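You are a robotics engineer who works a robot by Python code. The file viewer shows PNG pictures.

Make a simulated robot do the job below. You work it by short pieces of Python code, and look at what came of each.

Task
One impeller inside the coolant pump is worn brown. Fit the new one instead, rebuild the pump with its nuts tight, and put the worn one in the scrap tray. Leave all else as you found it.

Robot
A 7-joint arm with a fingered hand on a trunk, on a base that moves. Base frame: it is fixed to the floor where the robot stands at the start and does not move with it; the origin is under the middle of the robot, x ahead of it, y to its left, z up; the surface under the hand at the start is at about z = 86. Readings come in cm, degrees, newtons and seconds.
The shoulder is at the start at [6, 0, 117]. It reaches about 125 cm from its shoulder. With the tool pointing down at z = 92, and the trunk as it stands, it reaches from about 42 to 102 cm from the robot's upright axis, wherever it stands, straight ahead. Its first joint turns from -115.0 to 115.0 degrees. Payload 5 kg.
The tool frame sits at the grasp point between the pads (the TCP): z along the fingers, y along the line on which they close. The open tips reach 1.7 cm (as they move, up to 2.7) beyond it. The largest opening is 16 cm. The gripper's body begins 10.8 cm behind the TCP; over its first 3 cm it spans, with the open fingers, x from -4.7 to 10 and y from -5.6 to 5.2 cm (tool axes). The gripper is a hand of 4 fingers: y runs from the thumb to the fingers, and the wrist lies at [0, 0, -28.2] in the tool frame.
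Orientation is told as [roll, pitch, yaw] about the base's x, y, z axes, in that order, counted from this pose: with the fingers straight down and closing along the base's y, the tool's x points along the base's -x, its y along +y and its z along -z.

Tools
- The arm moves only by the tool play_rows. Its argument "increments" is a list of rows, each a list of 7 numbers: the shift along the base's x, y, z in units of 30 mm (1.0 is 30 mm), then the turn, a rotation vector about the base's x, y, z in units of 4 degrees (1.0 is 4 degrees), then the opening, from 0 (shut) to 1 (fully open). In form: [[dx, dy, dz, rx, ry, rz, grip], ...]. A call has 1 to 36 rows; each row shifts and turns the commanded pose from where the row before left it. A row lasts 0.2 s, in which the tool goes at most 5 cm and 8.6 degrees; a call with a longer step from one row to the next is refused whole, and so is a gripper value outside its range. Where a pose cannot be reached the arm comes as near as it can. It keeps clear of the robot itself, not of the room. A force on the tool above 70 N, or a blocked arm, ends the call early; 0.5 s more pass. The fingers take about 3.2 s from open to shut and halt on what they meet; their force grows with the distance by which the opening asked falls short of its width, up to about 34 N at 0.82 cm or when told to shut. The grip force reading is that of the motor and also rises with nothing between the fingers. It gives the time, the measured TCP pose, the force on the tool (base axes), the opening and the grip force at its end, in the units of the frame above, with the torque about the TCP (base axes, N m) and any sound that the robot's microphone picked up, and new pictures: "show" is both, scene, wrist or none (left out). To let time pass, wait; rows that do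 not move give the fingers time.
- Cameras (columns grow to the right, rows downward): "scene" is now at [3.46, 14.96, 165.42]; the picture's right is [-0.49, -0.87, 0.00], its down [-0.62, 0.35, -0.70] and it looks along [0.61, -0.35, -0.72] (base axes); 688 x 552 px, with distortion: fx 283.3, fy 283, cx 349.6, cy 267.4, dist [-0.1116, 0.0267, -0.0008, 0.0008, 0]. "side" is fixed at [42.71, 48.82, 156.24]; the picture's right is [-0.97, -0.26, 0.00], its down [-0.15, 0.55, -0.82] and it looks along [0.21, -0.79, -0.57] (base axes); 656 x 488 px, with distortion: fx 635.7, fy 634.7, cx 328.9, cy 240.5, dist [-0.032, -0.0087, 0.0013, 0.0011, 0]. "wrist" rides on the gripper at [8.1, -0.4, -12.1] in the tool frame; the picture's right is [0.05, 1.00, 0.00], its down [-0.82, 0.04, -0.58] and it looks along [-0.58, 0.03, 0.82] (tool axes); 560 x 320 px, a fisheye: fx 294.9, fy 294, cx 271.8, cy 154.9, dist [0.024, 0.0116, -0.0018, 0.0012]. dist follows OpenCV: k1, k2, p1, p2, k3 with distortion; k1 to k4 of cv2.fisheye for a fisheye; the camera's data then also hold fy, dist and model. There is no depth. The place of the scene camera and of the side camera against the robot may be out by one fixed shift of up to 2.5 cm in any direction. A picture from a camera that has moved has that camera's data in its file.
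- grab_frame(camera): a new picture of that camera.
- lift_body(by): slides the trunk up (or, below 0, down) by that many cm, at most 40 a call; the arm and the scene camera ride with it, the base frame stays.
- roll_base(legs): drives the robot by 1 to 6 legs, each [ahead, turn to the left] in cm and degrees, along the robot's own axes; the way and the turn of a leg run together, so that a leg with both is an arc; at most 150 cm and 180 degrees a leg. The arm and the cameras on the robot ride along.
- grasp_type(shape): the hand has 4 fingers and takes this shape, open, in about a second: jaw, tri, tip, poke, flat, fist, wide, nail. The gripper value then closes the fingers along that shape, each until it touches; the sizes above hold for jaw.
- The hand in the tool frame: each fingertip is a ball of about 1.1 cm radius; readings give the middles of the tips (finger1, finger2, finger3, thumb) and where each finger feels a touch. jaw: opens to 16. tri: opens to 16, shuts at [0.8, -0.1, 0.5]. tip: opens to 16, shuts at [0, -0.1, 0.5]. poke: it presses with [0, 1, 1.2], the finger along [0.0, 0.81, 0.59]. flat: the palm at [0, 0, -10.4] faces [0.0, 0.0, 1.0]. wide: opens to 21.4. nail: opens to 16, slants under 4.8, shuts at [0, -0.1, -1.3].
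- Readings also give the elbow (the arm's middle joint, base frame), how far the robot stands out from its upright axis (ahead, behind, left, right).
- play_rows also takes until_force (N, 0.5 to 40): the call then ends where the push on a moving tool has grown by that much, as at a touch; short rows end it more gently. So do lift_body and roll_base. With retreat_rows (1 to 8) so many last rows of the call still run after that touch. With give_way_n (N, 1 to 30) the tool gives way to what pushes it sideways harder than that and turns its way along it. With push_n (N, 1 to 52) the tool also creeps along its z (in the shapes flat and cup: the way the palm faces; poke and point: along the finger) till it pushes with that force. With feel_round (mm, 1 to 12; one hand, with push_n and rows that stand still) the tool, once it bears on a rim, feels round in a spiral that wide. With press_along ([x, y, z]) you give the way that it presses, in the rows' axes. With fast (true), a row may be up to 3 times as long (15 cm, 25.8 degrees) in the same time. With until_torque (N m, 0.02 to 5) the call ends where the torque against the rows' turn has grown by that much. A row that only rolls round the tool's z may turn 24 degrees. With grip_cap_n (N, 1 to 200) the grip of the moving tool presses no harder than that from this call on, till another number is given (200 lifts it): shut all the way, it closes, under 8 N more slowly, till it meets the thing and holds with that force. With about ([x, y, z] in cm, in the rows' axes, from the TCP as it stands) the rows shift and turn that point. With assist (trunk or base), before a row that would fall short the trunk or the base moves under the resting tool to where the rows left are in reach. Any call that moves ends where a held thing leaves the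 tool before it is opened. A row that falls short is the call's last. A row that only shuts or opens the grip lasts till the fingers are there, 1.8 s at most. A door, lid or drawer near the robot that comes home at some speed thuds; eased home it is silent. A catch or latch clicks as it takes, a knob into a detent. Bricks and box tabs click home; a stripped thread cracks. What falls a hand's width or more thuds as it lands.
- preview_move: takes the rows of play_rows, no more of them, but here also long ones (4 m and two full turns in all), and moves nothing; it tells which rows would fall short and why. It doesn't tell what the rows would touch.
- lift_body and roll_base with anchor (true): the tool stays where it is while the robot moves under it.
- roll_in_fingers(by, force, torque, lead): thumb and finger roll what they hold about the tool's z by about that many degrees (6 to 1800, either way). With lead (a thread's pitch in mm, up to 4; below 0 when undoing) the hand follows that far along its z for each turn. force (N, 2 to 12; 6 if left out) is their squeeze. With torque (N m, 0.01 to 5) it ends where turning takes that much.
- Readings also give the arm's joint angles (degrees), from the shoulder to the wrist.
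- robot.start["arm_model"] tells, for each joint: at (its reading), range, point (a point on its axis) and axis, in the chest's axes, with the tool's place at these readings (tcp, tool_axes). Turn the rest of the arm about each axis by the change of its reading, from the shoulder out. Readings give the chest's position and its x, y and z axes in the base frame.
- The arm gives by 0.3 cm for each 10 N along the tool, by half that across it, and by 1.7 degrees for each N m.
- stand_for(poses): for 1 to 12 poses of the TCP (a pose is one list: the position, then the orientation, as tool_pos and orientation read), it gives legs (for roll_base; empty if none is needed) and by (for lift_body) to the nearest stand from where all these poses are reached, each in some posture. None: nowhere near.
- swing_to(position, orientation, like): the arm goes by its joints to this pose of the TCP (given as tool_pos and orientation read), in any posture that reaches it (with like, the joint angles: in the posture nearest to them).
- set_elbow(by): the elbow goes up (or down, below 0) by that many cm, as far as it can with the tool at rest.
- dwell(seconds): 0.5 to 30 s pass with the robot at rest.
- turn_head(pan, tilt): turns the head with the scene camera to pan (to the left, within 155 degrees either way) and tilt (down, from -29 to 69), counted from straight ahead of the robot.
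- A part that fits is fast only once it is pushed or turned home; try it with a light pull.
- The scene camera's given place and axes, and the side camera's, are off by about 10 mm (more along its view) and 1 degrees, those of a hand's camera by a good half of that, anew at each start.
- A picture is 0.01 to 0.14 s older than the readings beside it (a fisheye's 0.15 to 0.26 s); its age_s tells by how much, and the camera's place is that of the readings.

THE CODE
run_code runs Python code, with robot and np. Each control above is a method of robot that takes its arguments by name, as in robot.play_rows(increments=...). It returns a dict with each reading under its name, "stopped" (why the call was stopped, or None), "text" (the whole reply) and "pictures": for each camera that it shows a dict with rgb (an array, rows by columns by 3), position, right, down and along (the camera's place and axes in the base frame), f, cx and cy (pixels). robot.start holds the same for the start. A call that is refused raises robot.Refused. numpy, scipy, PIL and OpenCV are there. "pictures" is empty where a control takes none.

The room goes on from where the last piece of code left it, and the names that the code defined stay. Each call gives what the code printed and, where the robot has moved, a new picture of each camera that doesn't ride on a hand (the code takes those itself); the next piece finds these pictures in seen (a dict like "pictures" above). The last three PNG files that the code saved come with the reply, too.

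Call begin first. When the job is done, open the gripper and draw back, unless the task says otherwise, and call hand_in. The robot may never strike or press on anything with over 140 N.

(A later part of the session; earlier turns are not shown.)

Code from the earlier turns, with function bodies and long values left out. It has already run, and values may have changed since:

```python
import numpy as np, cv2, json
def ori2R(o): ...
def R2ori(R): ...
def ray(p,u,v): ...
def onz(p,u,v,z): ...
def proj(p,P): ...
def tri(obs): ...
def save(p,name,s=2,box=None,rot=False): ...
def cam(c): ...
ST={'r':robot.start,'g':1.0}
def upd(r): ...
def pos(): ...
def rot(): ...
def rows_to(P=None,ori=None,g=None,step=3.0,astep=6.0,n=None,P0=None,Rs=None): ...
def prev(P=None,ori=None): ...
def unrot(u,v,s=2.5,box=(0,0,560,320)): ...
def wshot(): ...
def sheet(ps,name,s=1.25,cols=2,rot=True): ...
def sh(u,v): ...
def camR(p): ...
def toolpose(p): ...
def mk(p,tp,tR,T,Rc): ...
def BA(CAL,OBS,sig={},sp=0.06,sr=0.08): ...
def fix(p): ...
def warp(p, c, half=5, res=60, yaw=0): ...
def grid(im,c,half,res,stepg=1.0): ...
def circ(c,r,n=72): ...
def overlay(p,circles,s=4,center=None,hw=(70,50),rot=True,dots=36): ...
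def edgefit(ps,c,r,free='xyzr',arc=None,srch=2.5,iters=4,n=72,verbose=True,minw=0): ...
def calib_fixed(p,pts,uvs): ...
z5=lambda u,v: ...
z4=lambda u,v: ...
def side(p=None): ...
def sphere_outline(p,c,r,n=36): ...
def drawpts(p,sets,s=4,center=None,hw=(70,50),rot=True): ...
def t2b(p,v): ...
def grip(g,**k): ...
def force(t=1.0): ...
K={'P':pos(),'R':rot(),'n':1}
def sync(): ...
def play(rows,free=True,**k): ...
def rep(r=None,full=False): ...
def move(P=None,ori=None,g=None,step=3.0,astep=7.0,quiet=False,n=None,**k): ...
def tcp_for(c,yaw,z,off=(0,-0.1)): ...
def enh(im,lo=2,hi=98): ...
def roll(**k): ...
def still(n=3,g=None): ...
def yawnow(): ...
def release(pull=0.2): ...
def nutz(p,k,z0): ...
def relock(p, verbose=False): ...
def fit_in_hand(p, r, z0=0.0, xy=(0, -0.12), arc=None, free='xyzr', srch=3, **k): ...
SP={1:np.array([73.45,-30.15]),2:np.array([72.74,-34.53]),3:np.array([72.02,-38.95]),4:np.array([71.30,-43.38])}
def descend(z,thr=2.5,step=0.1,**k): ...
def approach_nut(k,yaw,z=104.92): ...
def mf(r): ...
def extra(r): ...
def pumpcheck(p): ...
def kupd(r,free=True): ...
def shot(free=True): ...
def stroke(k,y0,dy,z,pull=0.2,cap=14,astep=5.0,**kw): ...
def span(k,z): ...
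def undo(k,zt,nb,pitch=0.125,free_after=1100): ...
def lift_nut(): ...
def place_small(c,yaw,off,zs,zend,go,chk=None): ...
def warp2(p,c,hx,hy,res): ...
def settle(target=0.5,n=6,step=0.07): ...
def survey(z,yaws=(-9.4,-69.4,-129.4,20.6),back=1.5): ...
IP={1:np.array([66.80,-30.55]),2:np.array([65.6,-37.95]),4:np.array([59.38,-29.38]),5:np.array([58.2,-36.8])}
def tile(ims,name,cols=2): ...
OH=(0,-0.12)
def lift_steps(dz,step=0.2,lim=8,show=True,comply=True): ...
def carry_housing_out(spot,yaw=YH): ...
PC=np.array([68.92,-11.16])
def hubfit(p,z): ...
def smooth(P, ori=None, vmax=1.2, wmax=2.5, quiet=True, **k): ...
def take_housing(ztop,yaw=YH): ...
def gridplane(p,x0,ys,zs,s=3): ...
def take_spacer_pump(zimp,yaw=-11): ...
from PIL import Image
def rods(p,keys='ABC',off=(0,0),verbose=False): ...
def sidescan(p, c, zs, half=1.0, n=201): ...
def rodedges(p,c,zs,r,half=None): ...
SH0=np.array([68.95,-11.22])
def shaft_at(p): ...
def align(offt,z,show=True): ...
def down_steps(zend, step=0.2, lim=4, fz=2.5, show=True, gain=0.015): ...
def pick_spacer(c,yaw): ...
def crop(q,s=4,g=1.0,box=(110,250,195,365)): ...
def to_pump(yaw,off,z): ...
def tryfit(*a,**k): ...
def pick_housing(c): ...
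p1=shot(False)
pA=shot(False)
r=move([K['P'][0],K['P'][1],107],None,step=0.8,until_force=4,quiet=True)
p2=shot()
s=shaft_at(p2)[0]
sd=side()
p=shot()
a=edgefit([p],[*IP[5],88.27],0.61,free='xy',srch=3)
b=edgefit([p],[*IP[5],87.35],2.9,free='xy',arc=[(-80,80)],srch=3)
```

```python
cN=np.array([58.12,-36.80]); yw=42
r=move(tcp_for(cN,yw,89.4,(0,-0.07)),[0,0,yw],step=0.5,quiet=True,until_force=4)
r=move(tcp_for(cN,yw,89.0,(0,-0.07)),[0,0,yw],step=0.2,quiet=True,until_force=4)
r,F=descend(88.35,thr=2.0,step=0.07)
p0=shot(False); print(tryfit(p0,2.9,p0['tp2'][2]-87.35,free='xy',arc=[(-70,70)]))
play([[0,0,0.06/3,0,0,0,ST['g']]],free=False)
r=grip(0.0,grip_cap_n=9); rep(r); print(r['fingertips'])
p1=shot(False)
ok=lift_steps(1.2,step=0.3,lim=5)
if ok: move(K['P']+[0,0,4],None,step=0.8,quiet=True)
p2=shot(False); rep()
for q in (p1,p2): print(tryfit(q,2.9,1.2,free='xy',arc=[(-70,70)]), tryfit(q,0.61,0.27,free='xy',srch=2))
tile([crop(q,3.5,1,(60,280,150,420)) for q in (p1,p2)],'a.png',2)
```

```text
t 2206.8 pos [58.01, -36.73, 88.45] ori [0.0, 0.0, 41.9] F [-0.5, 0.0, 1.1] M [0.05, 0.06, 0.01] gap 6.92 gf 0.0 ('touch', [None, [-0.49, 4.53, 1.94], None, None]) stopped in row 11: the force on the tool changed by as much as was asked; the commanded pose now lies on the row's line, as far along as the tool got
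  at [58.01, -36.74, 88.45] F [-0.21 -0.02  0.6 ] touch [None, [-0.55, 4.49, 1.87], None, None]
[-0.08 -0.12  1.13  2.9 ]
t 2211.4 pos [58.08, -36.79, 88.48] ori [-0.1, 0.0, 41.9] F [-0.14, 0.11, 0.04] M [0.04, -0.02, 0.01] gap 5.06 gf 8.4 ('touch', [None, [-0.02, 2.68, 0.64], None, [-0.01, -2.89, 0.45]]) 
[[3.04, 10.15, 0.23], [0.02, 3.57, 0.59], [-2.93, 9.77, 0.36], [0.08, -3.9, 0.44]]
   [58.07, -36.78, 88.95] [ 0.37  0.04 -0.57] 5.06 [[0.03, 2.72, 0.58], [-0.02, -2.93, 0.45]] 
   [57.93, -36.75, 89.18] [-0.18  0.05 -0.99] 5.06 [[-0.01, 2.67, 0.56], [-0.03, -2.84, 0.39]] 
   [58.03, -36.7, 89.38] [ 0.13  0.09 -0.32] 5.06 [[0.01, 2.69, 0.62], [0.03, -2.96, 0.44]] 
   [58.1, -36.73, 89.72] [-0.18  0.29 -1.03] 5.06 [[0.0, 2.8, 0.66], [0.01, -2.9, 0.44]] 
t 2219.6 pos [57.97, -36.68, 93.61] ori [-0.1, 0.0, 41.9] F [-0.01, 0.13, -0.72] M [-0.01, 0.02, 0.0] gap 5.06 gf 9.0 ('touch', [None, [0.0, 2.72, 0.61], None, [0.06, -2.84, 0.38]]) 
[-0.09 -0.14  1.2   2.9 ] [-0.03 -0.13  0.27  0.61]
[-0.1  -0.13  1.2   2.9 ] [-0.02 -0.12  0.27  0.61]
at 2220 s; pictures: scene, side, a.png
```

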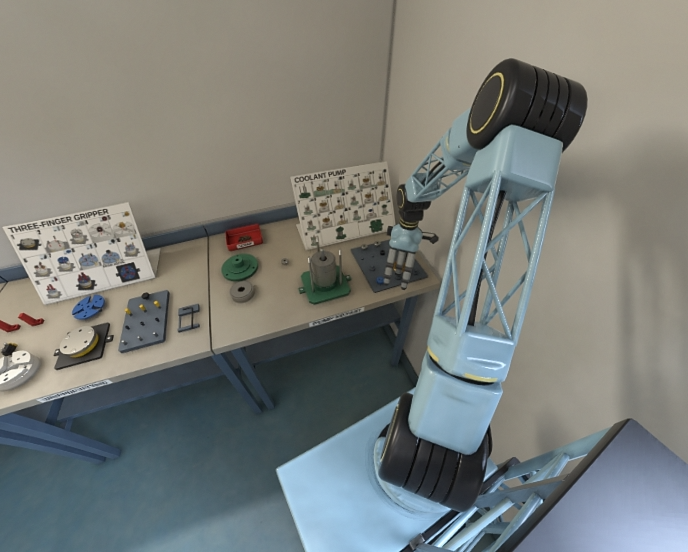

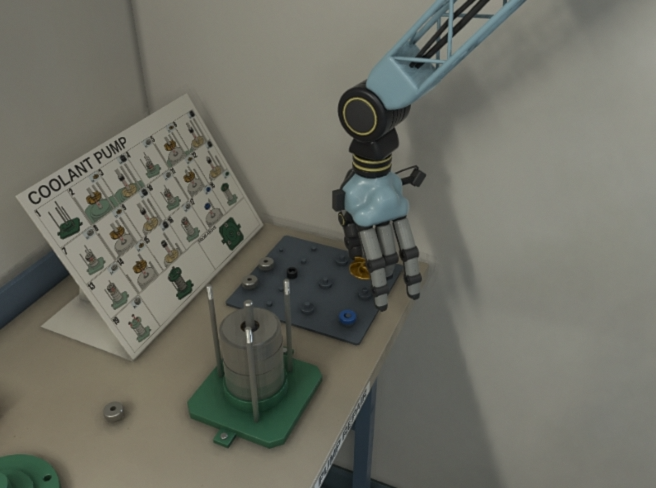

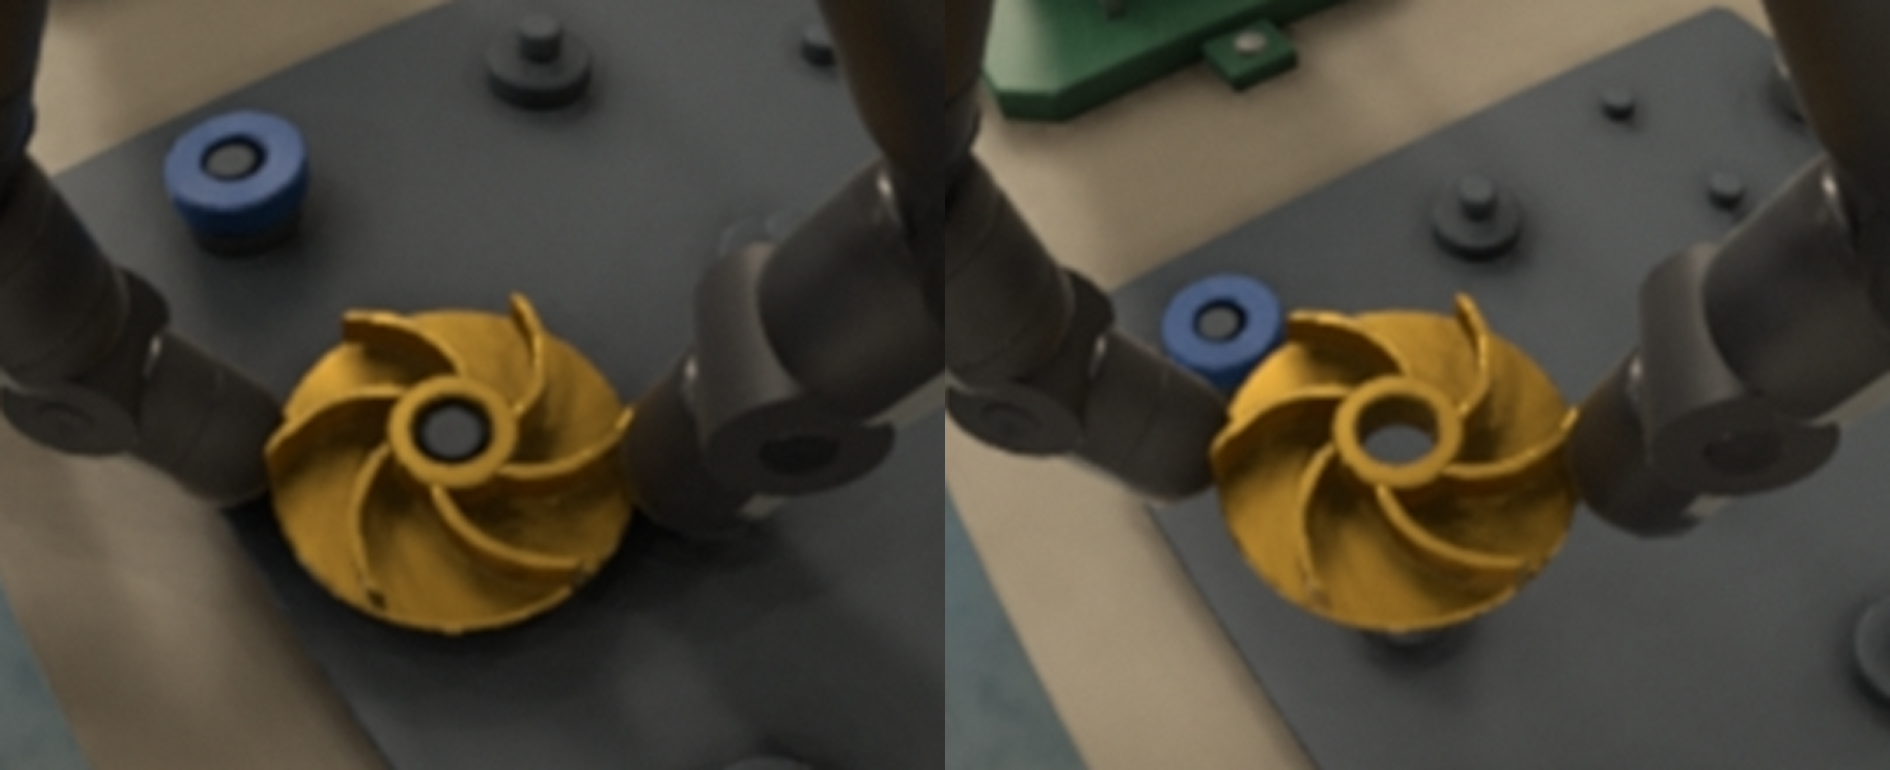

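```python
OI=(-0.04,-0.12,1.2)
q=to_pump(-11,OI[:2],107)
f=tryfit(q,0.61,0.27,(0,-0.1),free='xy',srch=2); print(f)
move([K['P'][0],K['P'][1],105.6],None,step=0.5,quiet=True)
OI=(f[0]-0.03,f[1],1.2)
p,e=align(OI,105.6)
play([[0.8*e[0]/3,0.8*e[1]/3,-0.2/3,0,0,0,0]]+still(2),free=False)
p,e=align(OI,105.4)
play([[0.6*e[0]/3,0.6*e[1]/3,-0.3/3,0,0,0,0]]+still(2),free=False)
ok=down_steps(103.4,step=0.2,fz=1.5)
p2=shot(False)
tile([crop(q,3.5,1,(60,280,150,420)) for q in (p,p2)],'a.png',2)
```

```text
[ 0.03 -0.01  0.27  0.61]
shaft [ 68.95 -11.23] part [ 69.11 -11.02 104.34] err [-0.16 -0.21] d [[-0.03, -0.05], [0.04, 0.03]] K [ 69.02 -11.02 105.56]
shaft [ 68.85 -11.19] part [ 68.85 -11.18 104.17] err [-0.   -0.01] d [[-0.13, -0.01], [-0.06, 0.06]] K [ 68.89 -11.19 105.36]
   [69.05, -11.06, 104.82] [ 0.07 -0.06 -0.52] 4.88 [[-0.01, 2.77, 0.69], [-0.02, -2.81, 0.41]] 
   [69.05, -11.17, 104.64] [-0.7   0.28 -0.51] 4.88 [[0.0, 2.8, 0.71], [0.04, -2.81, 0.38]] 
   [68.86, -11.28, 104.51] [-0.64  0.56 -0.14] 4.96 [[0.06, 2.74, 0.69], [0.02, -2.85, 0.48]] 
   [69.03, -11.15, 104.28] [-1.41  2.47 -0.22] 4.96 [[0.04, 2.84, 0.7], [-0.02, -2.83, 0.35]] 
   [68.87, -11.12, 104.18] [-0.55  1.29 -0.55] 4.96 [[-0.03, 2.78, 0.78], [0.01, -2.82, 0.43]] 
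   [68.94, -11.06, 103.85] [-0.58  0.72 -0.66] 4.95 [[-0.02, 2.81, 0.71], [0.01, -2.85, 0.44]] 
   [68.91, -11.17, 103.67] [-0.78  0.41 -0.7 ] 4.95 [[-0.01, 2.77, 0.69], [-0.02, -2.79, 0.36]] 
   [68.89, -11.11, 103.46] [-0.42 -0.05 -0.79] 4.95 [[0.08, 2.73, 0.63], [0.0, -2.81, 0.39]] 
   [68.89, -11.11, 103.43] [-0.5   0.02 -0.68] 4.95 [[0.05, 2.85, 0.74], [-0.02, -2.76, 0.37]]
at 2246 s; pictures: scene, side, a.png
```

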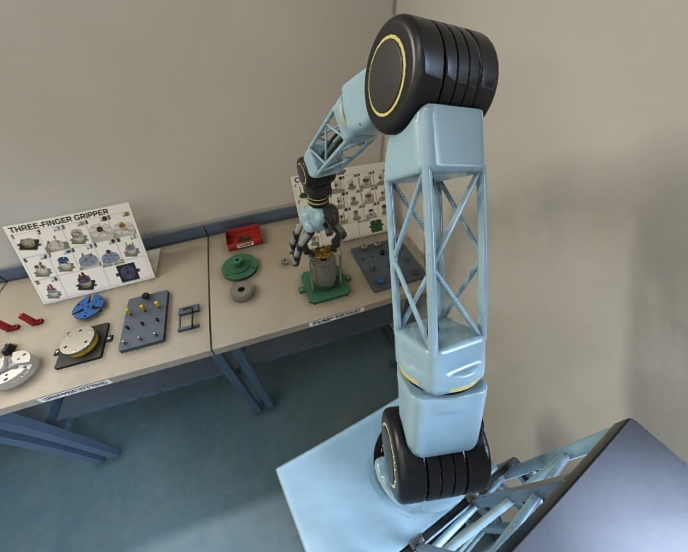

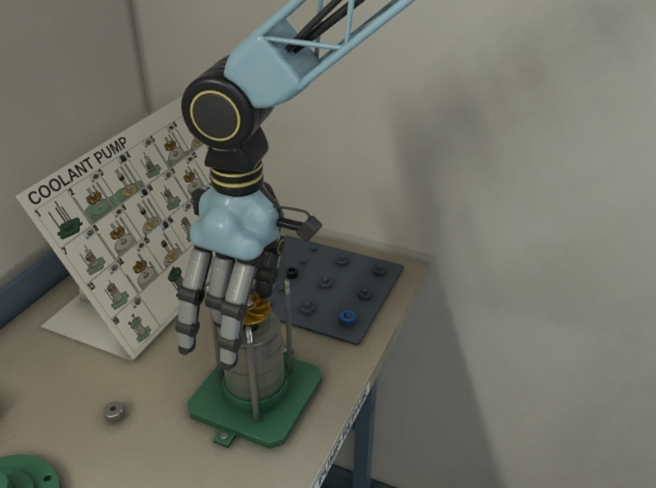

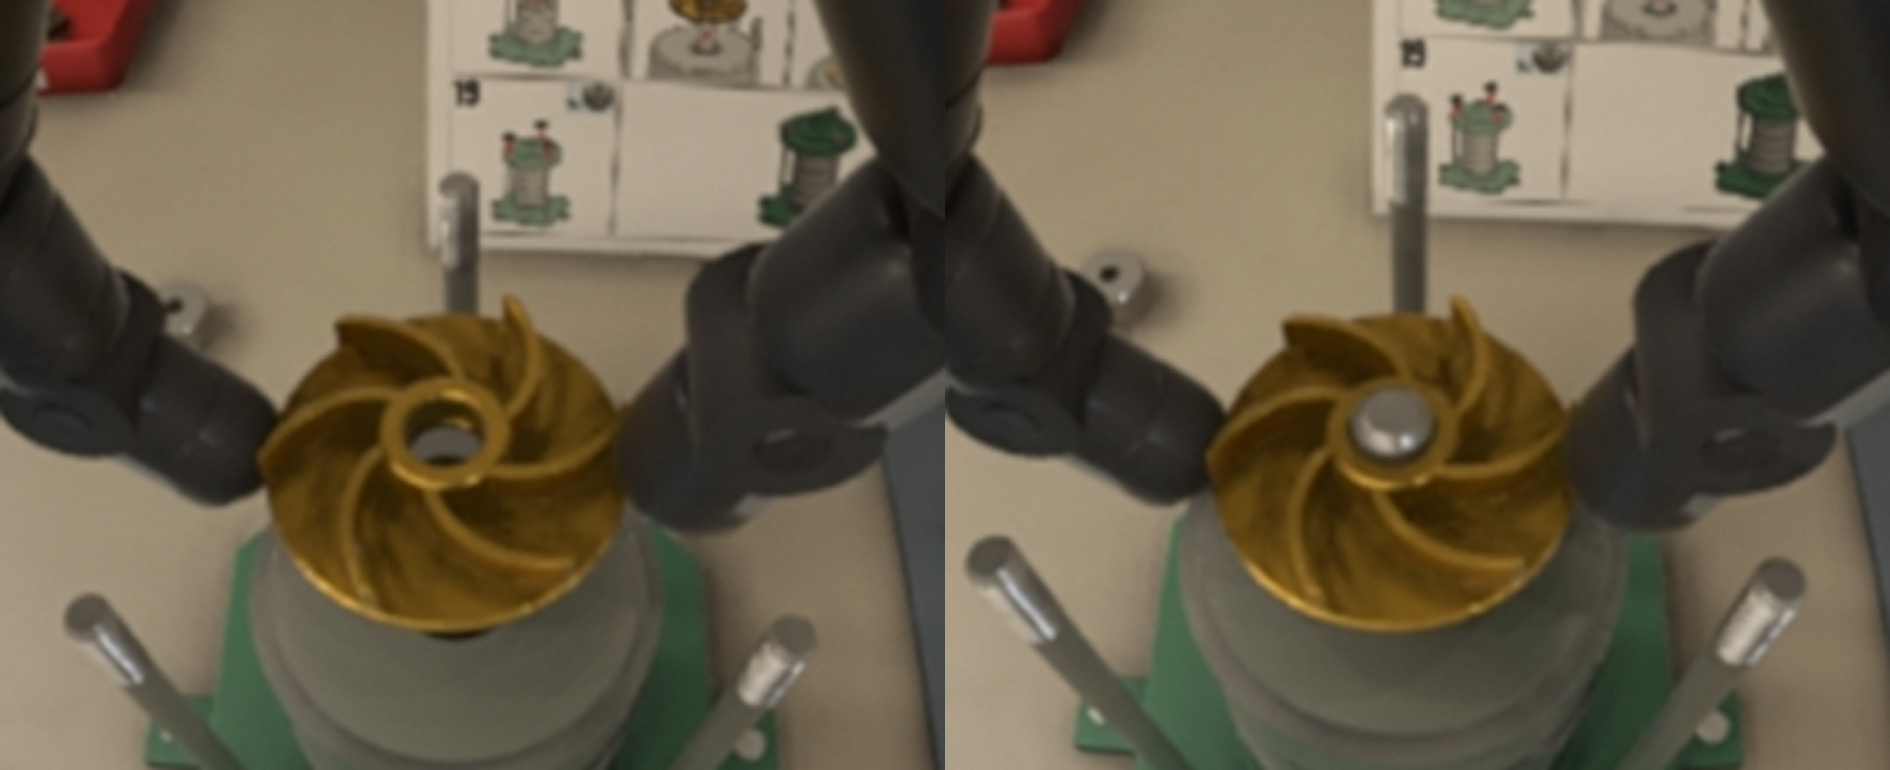

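```python
SH0=np.array([68.91,-11.17])
ok=down_steps(101.7,step=0.45,fz=1.5)
if ok: ok=down_steps(100.8,step=0.1,fz=0.0,lim=3)
rep()
if K['P'][2]<101.6:
    play([[0,0,0.14/3,0,0,0,0]]+still(2),free=False)
    r=grip(6.6/16); rep(r)
    p1=shot(False)
    sync(); r=move([K['P'][0],K['P'][1],107],None,step=0.8,until_force=4,quiet=True)
p2=shot(); s=shaft_at(p2)[0]
print(edgefit([p2],[*s,99.5],2.9,free='z',arc=[(-80,80)],srch=4,verbose=False).round(2))
x=edgefit([p2],[*s,99.35],3.69,free='xy',arc=[(-110,110)],srch=2.5); print(s)
tile([overlay(q,[([*s,99.5],2.9),([*s,100.35],0.93)],4,[*PC,100.5],(120,100)) for q in (p1,p2)],'a.png',2)
```

```text
[68.95, -11.17, 102.94] [ 0.2   1.03 -0.66] 4.99 [[-0.01, 2.86, 0.68], [0.02, -2.87, 0.37]] 
   [68.86, -11.13, 102.51] [ 0.01  0.21 -0.59] 4.96 [[-0.03, 2.72, 0.74], [-0.02, -2.86, 0.34]] 
   [68.91, -11.12, 102.06] [-0.27  0.14 -0.51] 4.96 [[-0.04, 2.77, 0.71], [0.01, -2.82, 0.44]] 
   [68.89, -11.1, 101.7] [-0.71  0.27 -0.5 ] 4.96 [[0.11, 2.79, 0.67], [0.02, -2.81, 0.38]] 
   [68.87, -11.19, 101.7] [-0.67  0.27 -0.84] 4.96 [[0.06, 2.78, 0.61], [0.03, -2.83, 0.4]] 
   [68.87, -11.19, 101.67] [-0.45  0.   -0.45] 4.96 [[-0.03, 2.9, 0.64], [-0.04, -2.8, 0.43]] 
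   [68.9, -11.2, 101.38] [-0.38  0.27 -0.95] 4.96 [[-0.02, 2.76, 0.67], [0.02, -2.81, 0.35]] 
   [68.97, -11.02, 101.27] [ 0.14 -0.12 -0.11] 4.98 [[0.01, 2.78, 0.82], [0.08, -2.76, 0.35]] 
   [68.97, -11.01, 101.24] [-0.16  0.51  2.45] 4.99 [[0.07, 2.92, 1.11], [-0.02, -2.87, 0.49]] 
t 2257.2 pos [68.97, -11.01, 101.24] ori [0.1, 0.0, -11.0] F [-0.16, 0.51, 2.45] M [0.1, -0.05, 0.02] gap 4.99 gf 8.6 ('touch', [None, [0.07, 2.92, 1.11], None, [-0.02, -2.87, 0.49]]) 
t 2260.2 pos [68.98, -11.01, 101.32] ori [0.0, 0.0, -10.9] F [0.31, 0.04, -0.1] M [0.0, 0.01, 0.0] gap 6.48 gf 0.1  
[ 68.89 -11.16  99.63   2.9 ]
circle [ 69.048 -11.282  99.35    3.69 ] med 0.13 n 61
[ 68.89446133 -11.16252673]
at 2265 s; pictures: scene, side, a.png
```

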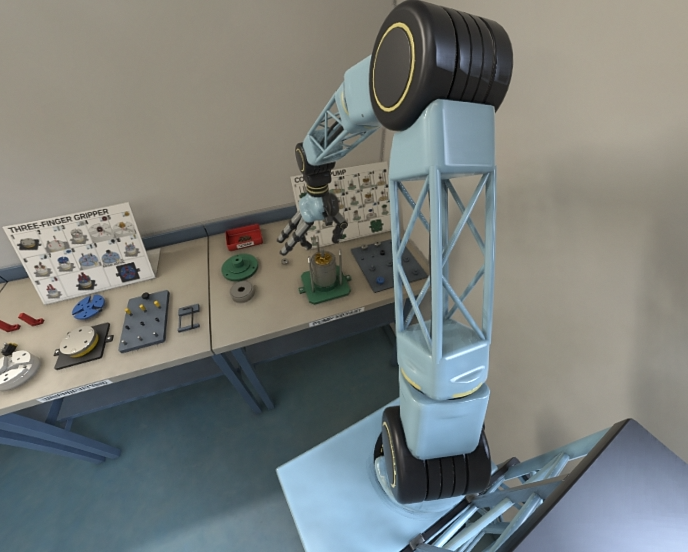

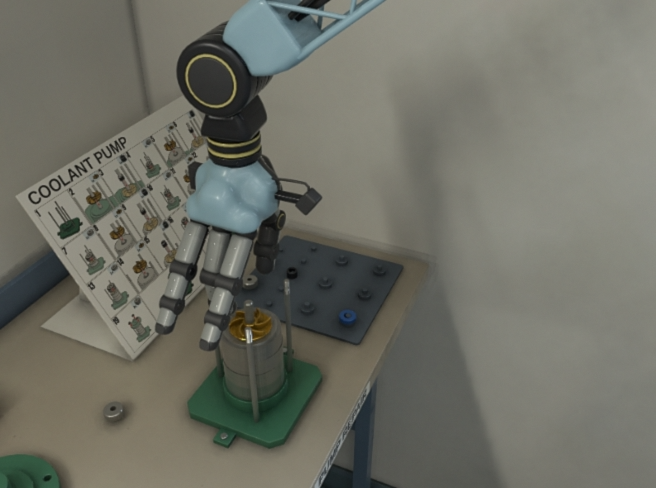

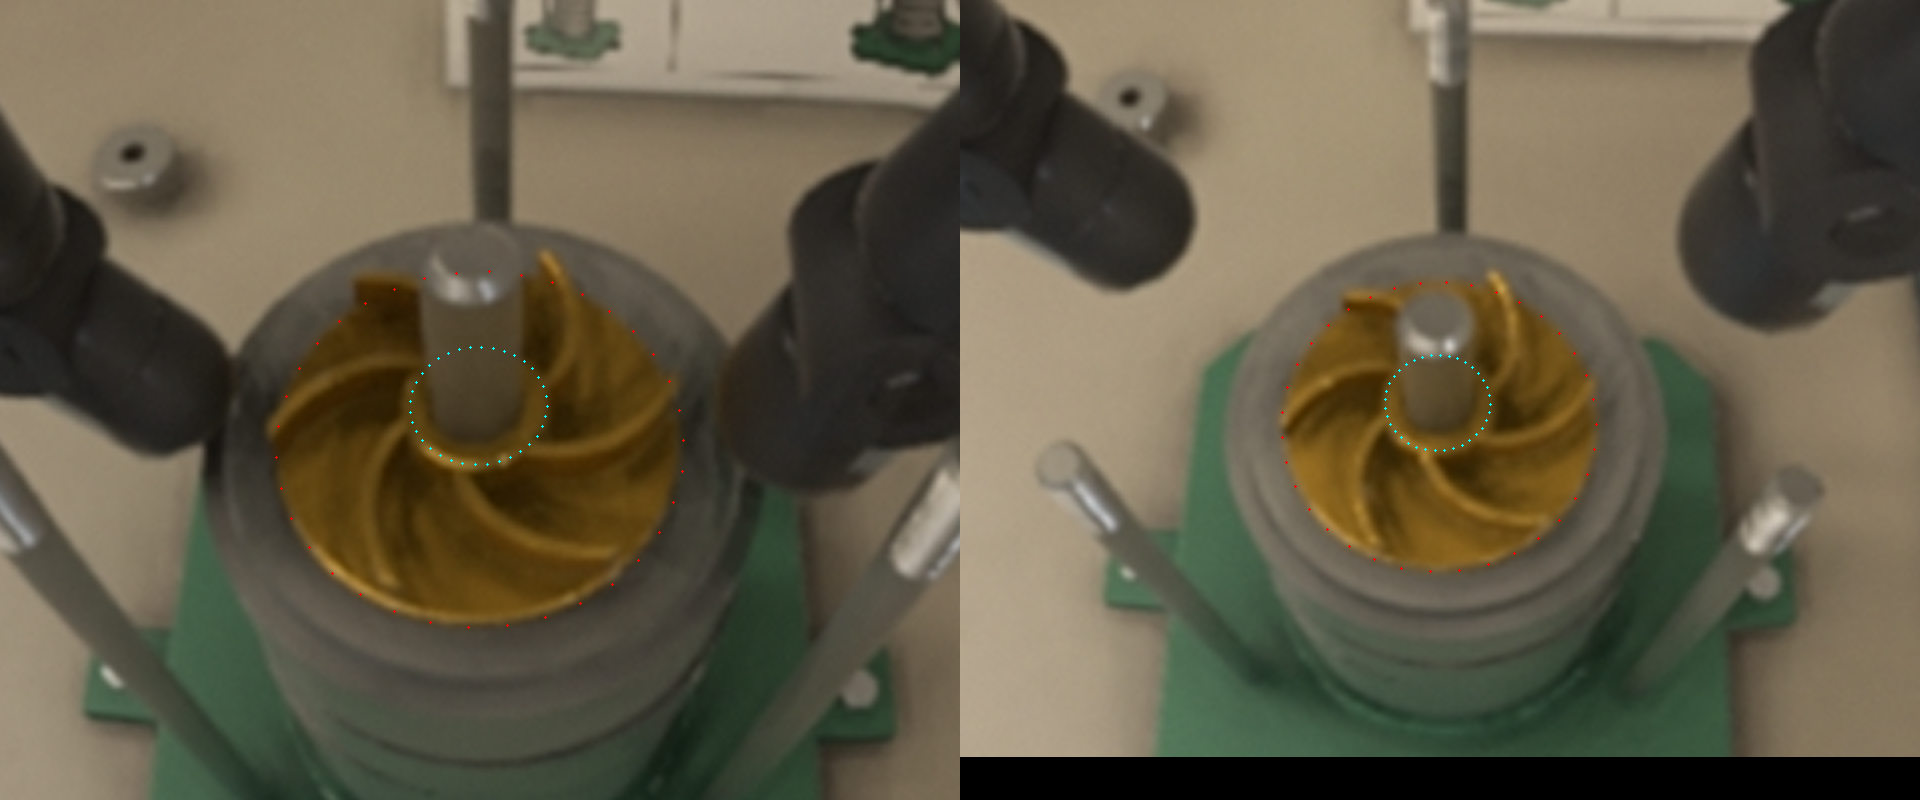

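```python
move([K['P'][0],K['P'][1],110],None,g=2.9/16,quiet=True); grip(2.9/16)
smooth(tcp_for(SP[3],-15,110,OH),[0,0,-15],vmax=2.0,wmax=4)
smooth(tcp_for(SP[3],-15,91.5,OH),[0,0,-15],vmax=1.5)
p=shot()
a=edgefit([p],[*SP[3],87.95],0.95,free='xy',arc=[(80,280)],srch=3)
b=edgefit([p],[*SP[3],86.55],0.95,free='xy',arc=[(-70,70)],srch=3)
tile([overlay(p,[([*b[:2],87.95],0.95),([*b[:2],86.55],0.95)],5,[*SP[3],87.5],(180,90))],'a.png',2)
```

```text
circle [ 72.076 -38.89   87.95    0.95 ] med 0.31 n 56
circle [ 72.138 -38.917  86.55    0.95 ] med 0.1 n 72
at 2278 s; pictures: scene, side, a.png
```

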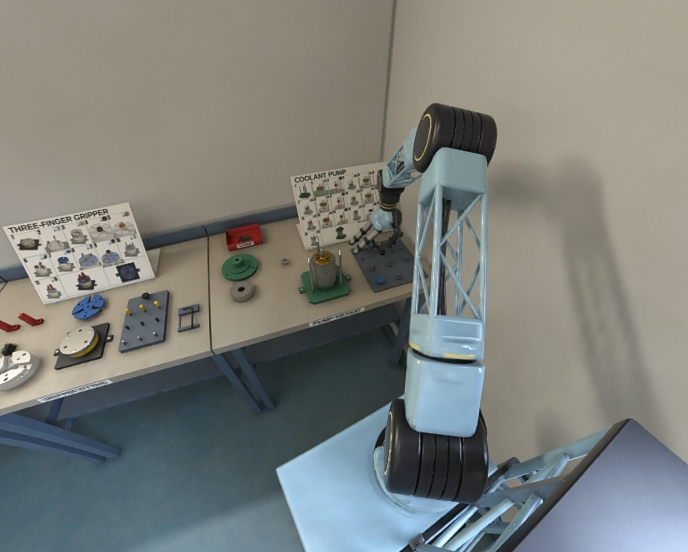

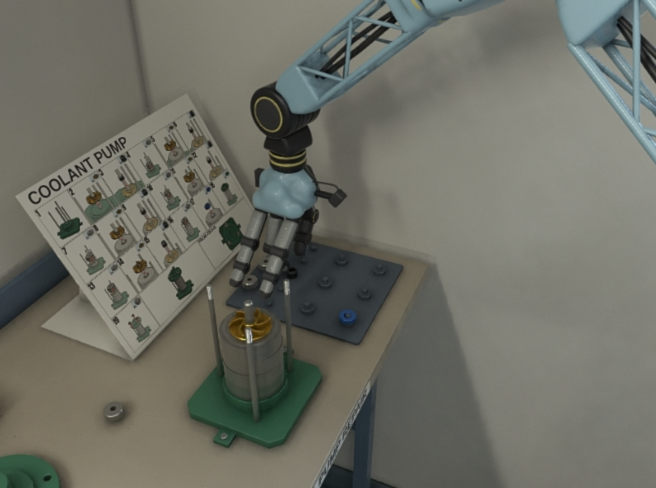

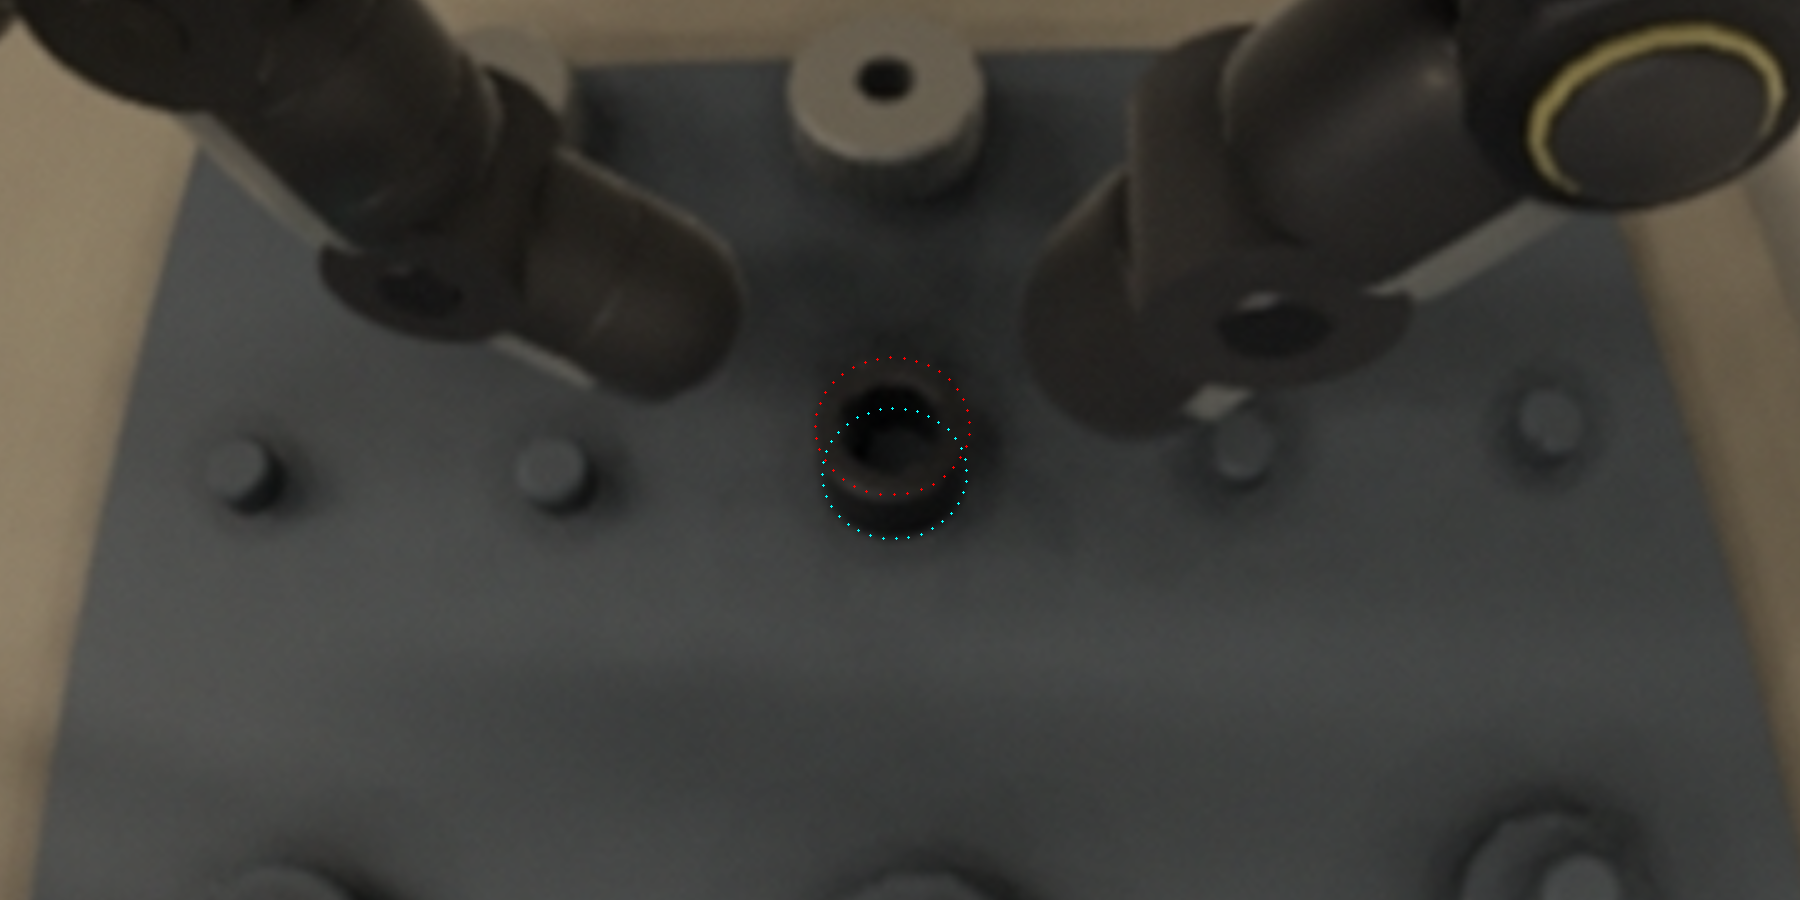

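```python
ps=pick_spacer([72.14,-38.92],-15)
assert ST['r']['finger_gap']>1.3 and K['P'][2]>92
q=to_pump(-11,(0,-0.05),108.0)
fa=tryfit(q,0.95,1.92,(-0.1,-0.05),free='xy',arc=[(-75,75)]); fb=tryfit(q,0.95,0.52,(-0.1,-0.05),free='xy',arc=[(130,230)]); print(fa,fb)
s,d=shaft_at(q); print(s,d)
tile([crop(ps[1],3.7,0.6),overlay(q,[([*s,103.44],0.578),(np.ravel(t2b(q,fa[:3])),0.95),(np.ravel(t2b(q,fb[:3])),0.95)],7,[*PC,104.5],(70,70))],'a.png',2)
```

```text
t 2283.9 pos [72.16, -38.98, 88.52] ori [0.3, -0.3, -14.9] F [-0.3, 1.0, 0.7] M [-0.01, 0.01, -0.01] gap 2.39 gf 0.3 ('touch', [None, None, None, [0.76, -2.8, 2.0]]) stopped in row 8: the force on the tool changed by as much as was asked; the commanded pose now lies on the row's line, as far along as the tool got
  at [72.16, -38.98, 88.49] F [-0.24  0.05  0.3 ] touch None
t 2287.9 pos [72.16, -38.99, 88.49] ori [0.3, -0.3, -14.9] F [-0.62, -0.49, 0.01] M [0.03, 0.02, 0.02] gap 1.61 gf 9.2 ('touch', [None, [0.0, 0.91, 0.55], None, [-0.04, -1.03, 0.45]]) 
[[3.01, 9.69, 0.41], [-0.05, 1.72, 0.62], [-3.0, 9.68, 0.3], [-0.03, -1.94, 0.38]]
   [72.21, -38.93, 88.78] [ 0.39 -0.26  0.25] 1.64 [[0.03, 0.88, 0.54], [-0.04, -1.04, 0.54]] 
   [72.17, -38.81, 89.03] [ 0.28 -0.01 -0.22] 1.59 [[0.07, 0.87, 0.62], [0.03, -1.02, 0.55]] 
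   [72.21, -38.86, 89.37] [ 0.19  0.14 -0.02] 1.59 [[-0.01, 0.93, 0.56], [0.0, -1.03, 0.45]] 
t 2294.8 pos [72.2, -38.86, 93.58] ori [0.3, -0.3, -14.9] F [-0.28, -0.34, -0.15] M [0.02, 0.0, -0.01] gap 1.59 gf 9.0 ('touch', [None, [0.02, 0.88, 0.6], None, [0.02, -1.01, 0.48]]) 
[ 0.1  -0.07  1.92  0.95] [ 0.14 -0.08  0.52  0.95]
[ 68.79717154 -11.20881065] [[-0.13943709 -0.04435845]
 [-0.08621984 -0.03326285]]
at 2305 s; pictures: scene, side, a.png
```

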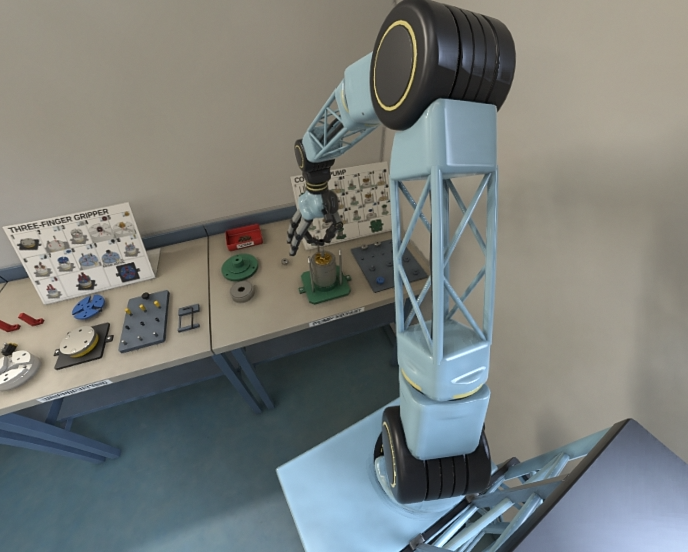

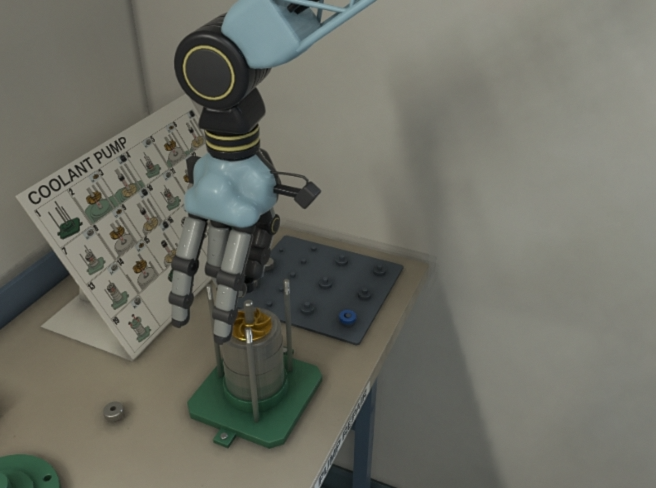

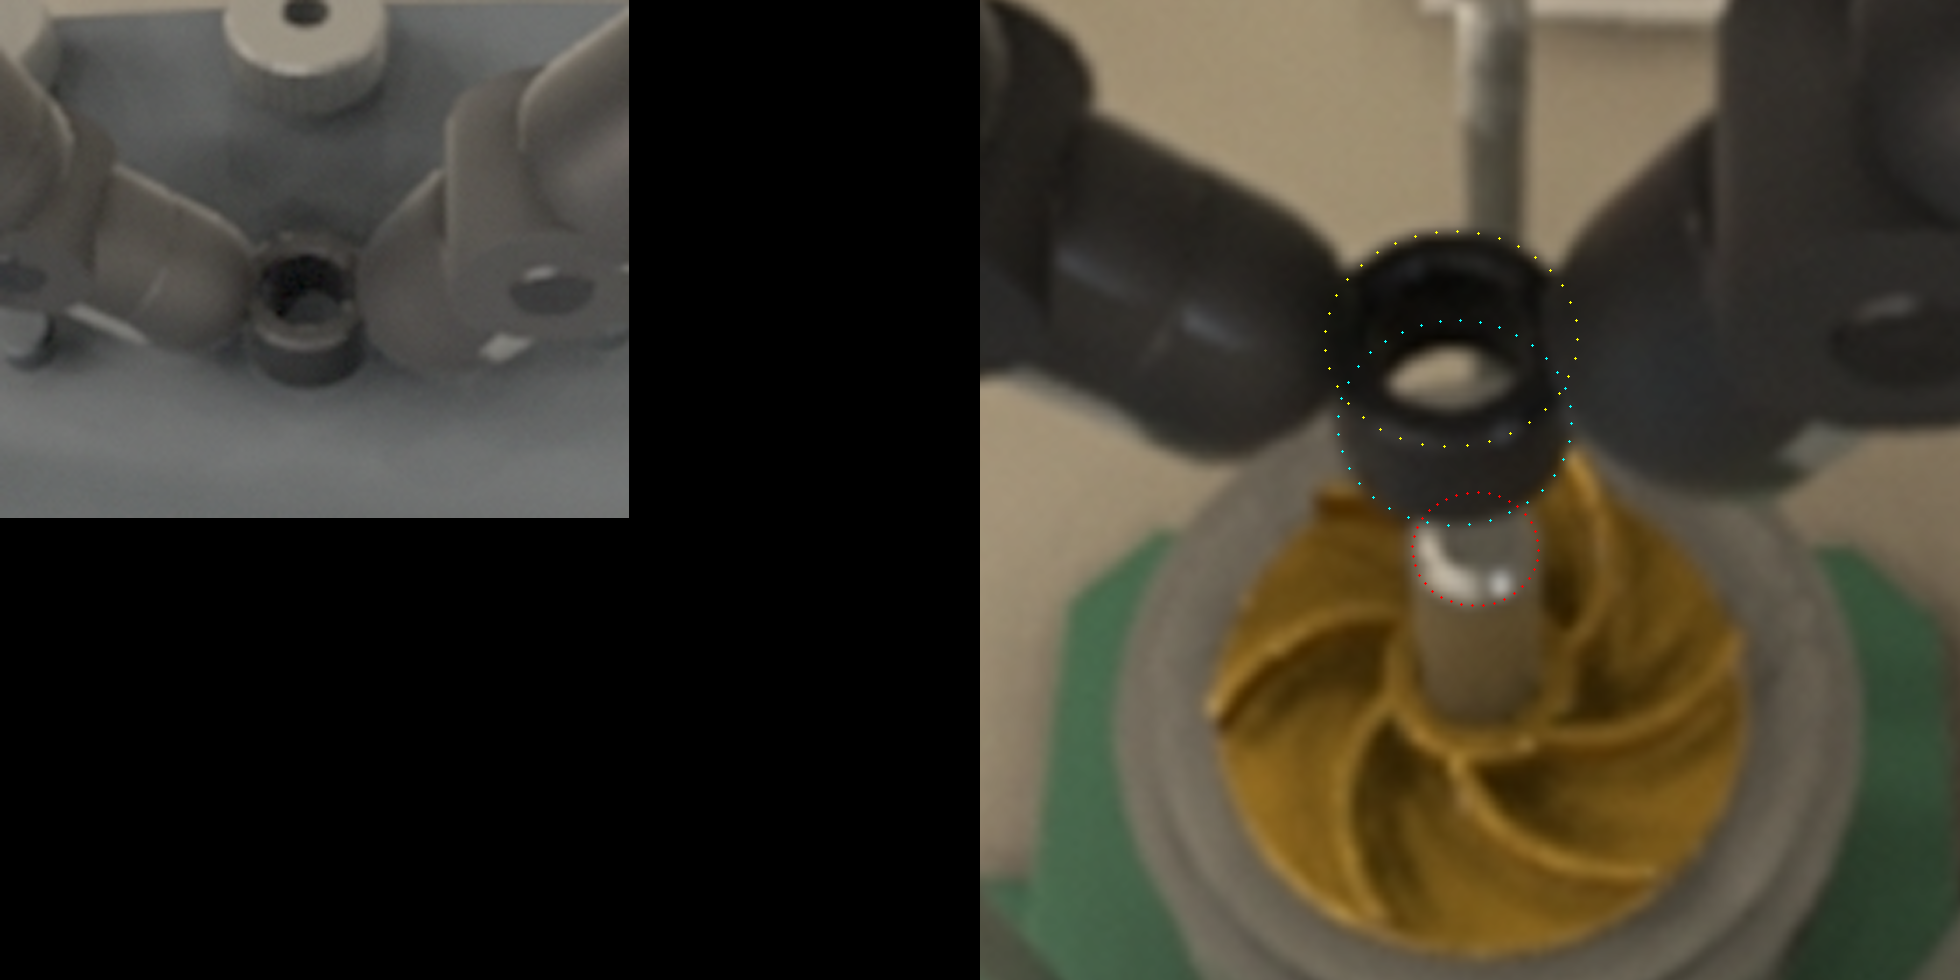

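```python
OS=(0.12,-0.07,1.92)
move(tcp_for(PC,-11,106.2,OS[:2]),[0,0,-11],step=0.6,quiet=True)
p,e=align(OS,106.2)
play([[0.8*e[0]/3,0.8*e[1]/3,-0.4/3,0,0,0,0]]+still(2),free=False)
p,e=align(OS,105.8)
play([[0.6*e[0]/3,0.6*e[1]/3,-0.1/3,0,0,0,0]]+still(2),free=False)
ok=down_steps(104.4,step=0.2,fz=1.5,lim=3)
p1=shot(False)
if ok: ok=down_steps(102.8,step=0.4,fz=1.5)
if ok: ok=down_steps(101.8,step=0.1,fz=1.0,lim=3)
rep()
if K['P'][2]<102.7:
    play([[0,0,0.1/3,0,0,0,0]]+still(2),free=False)
    r=grip(2.8/16); rep(r)
    sync(); r=move([K['P'][0],K['P'][1],107],None,step=0.8,until_force=4,quiet=True)
p2=shot(); s=shaft_at(p2)[0]
tile([crop(p1,5,0.7),overlay(p2,[([*s,99.5],2.9),([*s,101.78],0.95)],8,[*PC,100.5],(60,50))],'a.png',2)
```

```text
shaft [ 68.83 -11.13] part [ 68.87 -11.11 104.26] err [-0.05 -0.02] d [[-0.12, 0.02], [-0.05, 0.05]] K [ 69.04 -11.06 106.21]
shaft [ 68.89 -11.16] part [ 68.94 -11.15 103.92] err [-0.05 -0.01] d [[-0.05, -0.01], [0.01, 0.03]] K [ 69.01 -11.08 105.81]
   [69.11, -11.28, 105.4] [-0.23  0.11 -0.3 ] 1.59 [[-0.02, 0.94, 0.61], [0.07, -0.91, 0.46]] 
   [69.11, -11.16, 105.24] [-0.1   0.27 -0.61] 1.58 [[-0.02, 0.89, 0.59], [-0.03, -1.0, 0.6]] 
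   [69.12, -11.16, 105.04] [-0.34  0.05  0.07] 1.58 [[-0.03, 0.94, 0.6], [0.01, -1.03, 0.66]] 
   [69.1, -11.02, 104.85] [-0.19 -0.03 -0.2 ] 1.58 [[-0.05, 0.88, 0.59], [-0.03, -1.03, 0.58]] 
   [69.09, -11.14, 104.71] [0.04 0.25 0.02] 1.58 [[0.0, 0.91, 0.58], [0.05, -1.04, 0.59]] 
   [68.99, -11.14, 104.55] [-0.65  0.17  0.17] 1.59 [[-0.03, 0.84, 0.58], [-0.01, -0.93, 0.58]] 
   [69.06, -11.14, 104.35] [-0.52  0.3  -0.03] 1.59 [[0.02, 0.92, 0.58], [0.01, -0.96, 0.57]] 
   [69.09, -11.04, 103.97] [-0.66 -0.09 -0.19] 1.59 [[0.06, 0.87, 0.72], [-0.06, -1.01, 0.55]] 
   [69.09, -11.04, 103.66] [-0.73  0.05  0.05] 1.56 [[0.05, 0.96, 0.55], [-0.05, -1.08, 0.56]] 
   [69.04, -11.14, 103.17] [-1.   -0.45  0.08] 1.51 [[0.02, 0.93, 0.67], [0.04, -1.0, 0.6]] 
   [69.06, -11.1, 102.86] [-0.87 -0.01  0.04] 1.51 [[-0.02, 0.89, 0.57], [0.1, -0.97, 0.65]] 
   [69.07, -11.19, 102.63] [-0.31 -0.19  0.01] 1.51 [[-0.04, 0.89, 0.58], [0.05, -1.01, 0.58]] 
   [68.98, -11.25, 102.54] [-0.15  0.33  0.15] 1.5 [[0.02, 0.92, 0.61], [0.09, -0.96, 0.61]] 
   [68.97, -11.17, 102.45] [-0.06 -0.01 -0.02] 1.5 [[0.04, 1.05, 0.58], [-0.05, -1.02, 0.57]] 
   [69.09, -11.14, 102.4] [-0.38 -0.16  0.91] 1.5 [[-0.04, 0.93, 0.59], [0.03, -0.96, 0.47]] 
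   [69.09, -11.14, 102.38] [-0.62  0.45  2.73] 1.5 [[-0.08, 0.98, 0.62], [0.08, -1.08, 0.66]] 
t 2330.0 pos [69.09, -11.14, 102.38] ori [0.1, 0.1, -11.0] F [-0.62, 0.45, 2.73] M [-0.02, -0.01, -0.02] gap 1.5 gf 9.2 ('touch', [None, [-0.08, 0.98, 0.62], None, [0.08, -1.08, 0.66]]) 
t 2333.3 pos [69.06, -11.12, 102.4] ori [0.1, 0.1, -11.0] F [-0.09, 0.3, 0.02] M [-0.02, 0.01, -0.02] gap 2.72 gf 0.1 ('touch', [None, [-0.43, 2.34, 1.88], None, None])
at 2337 s; pictures: scene, side, a.png
```

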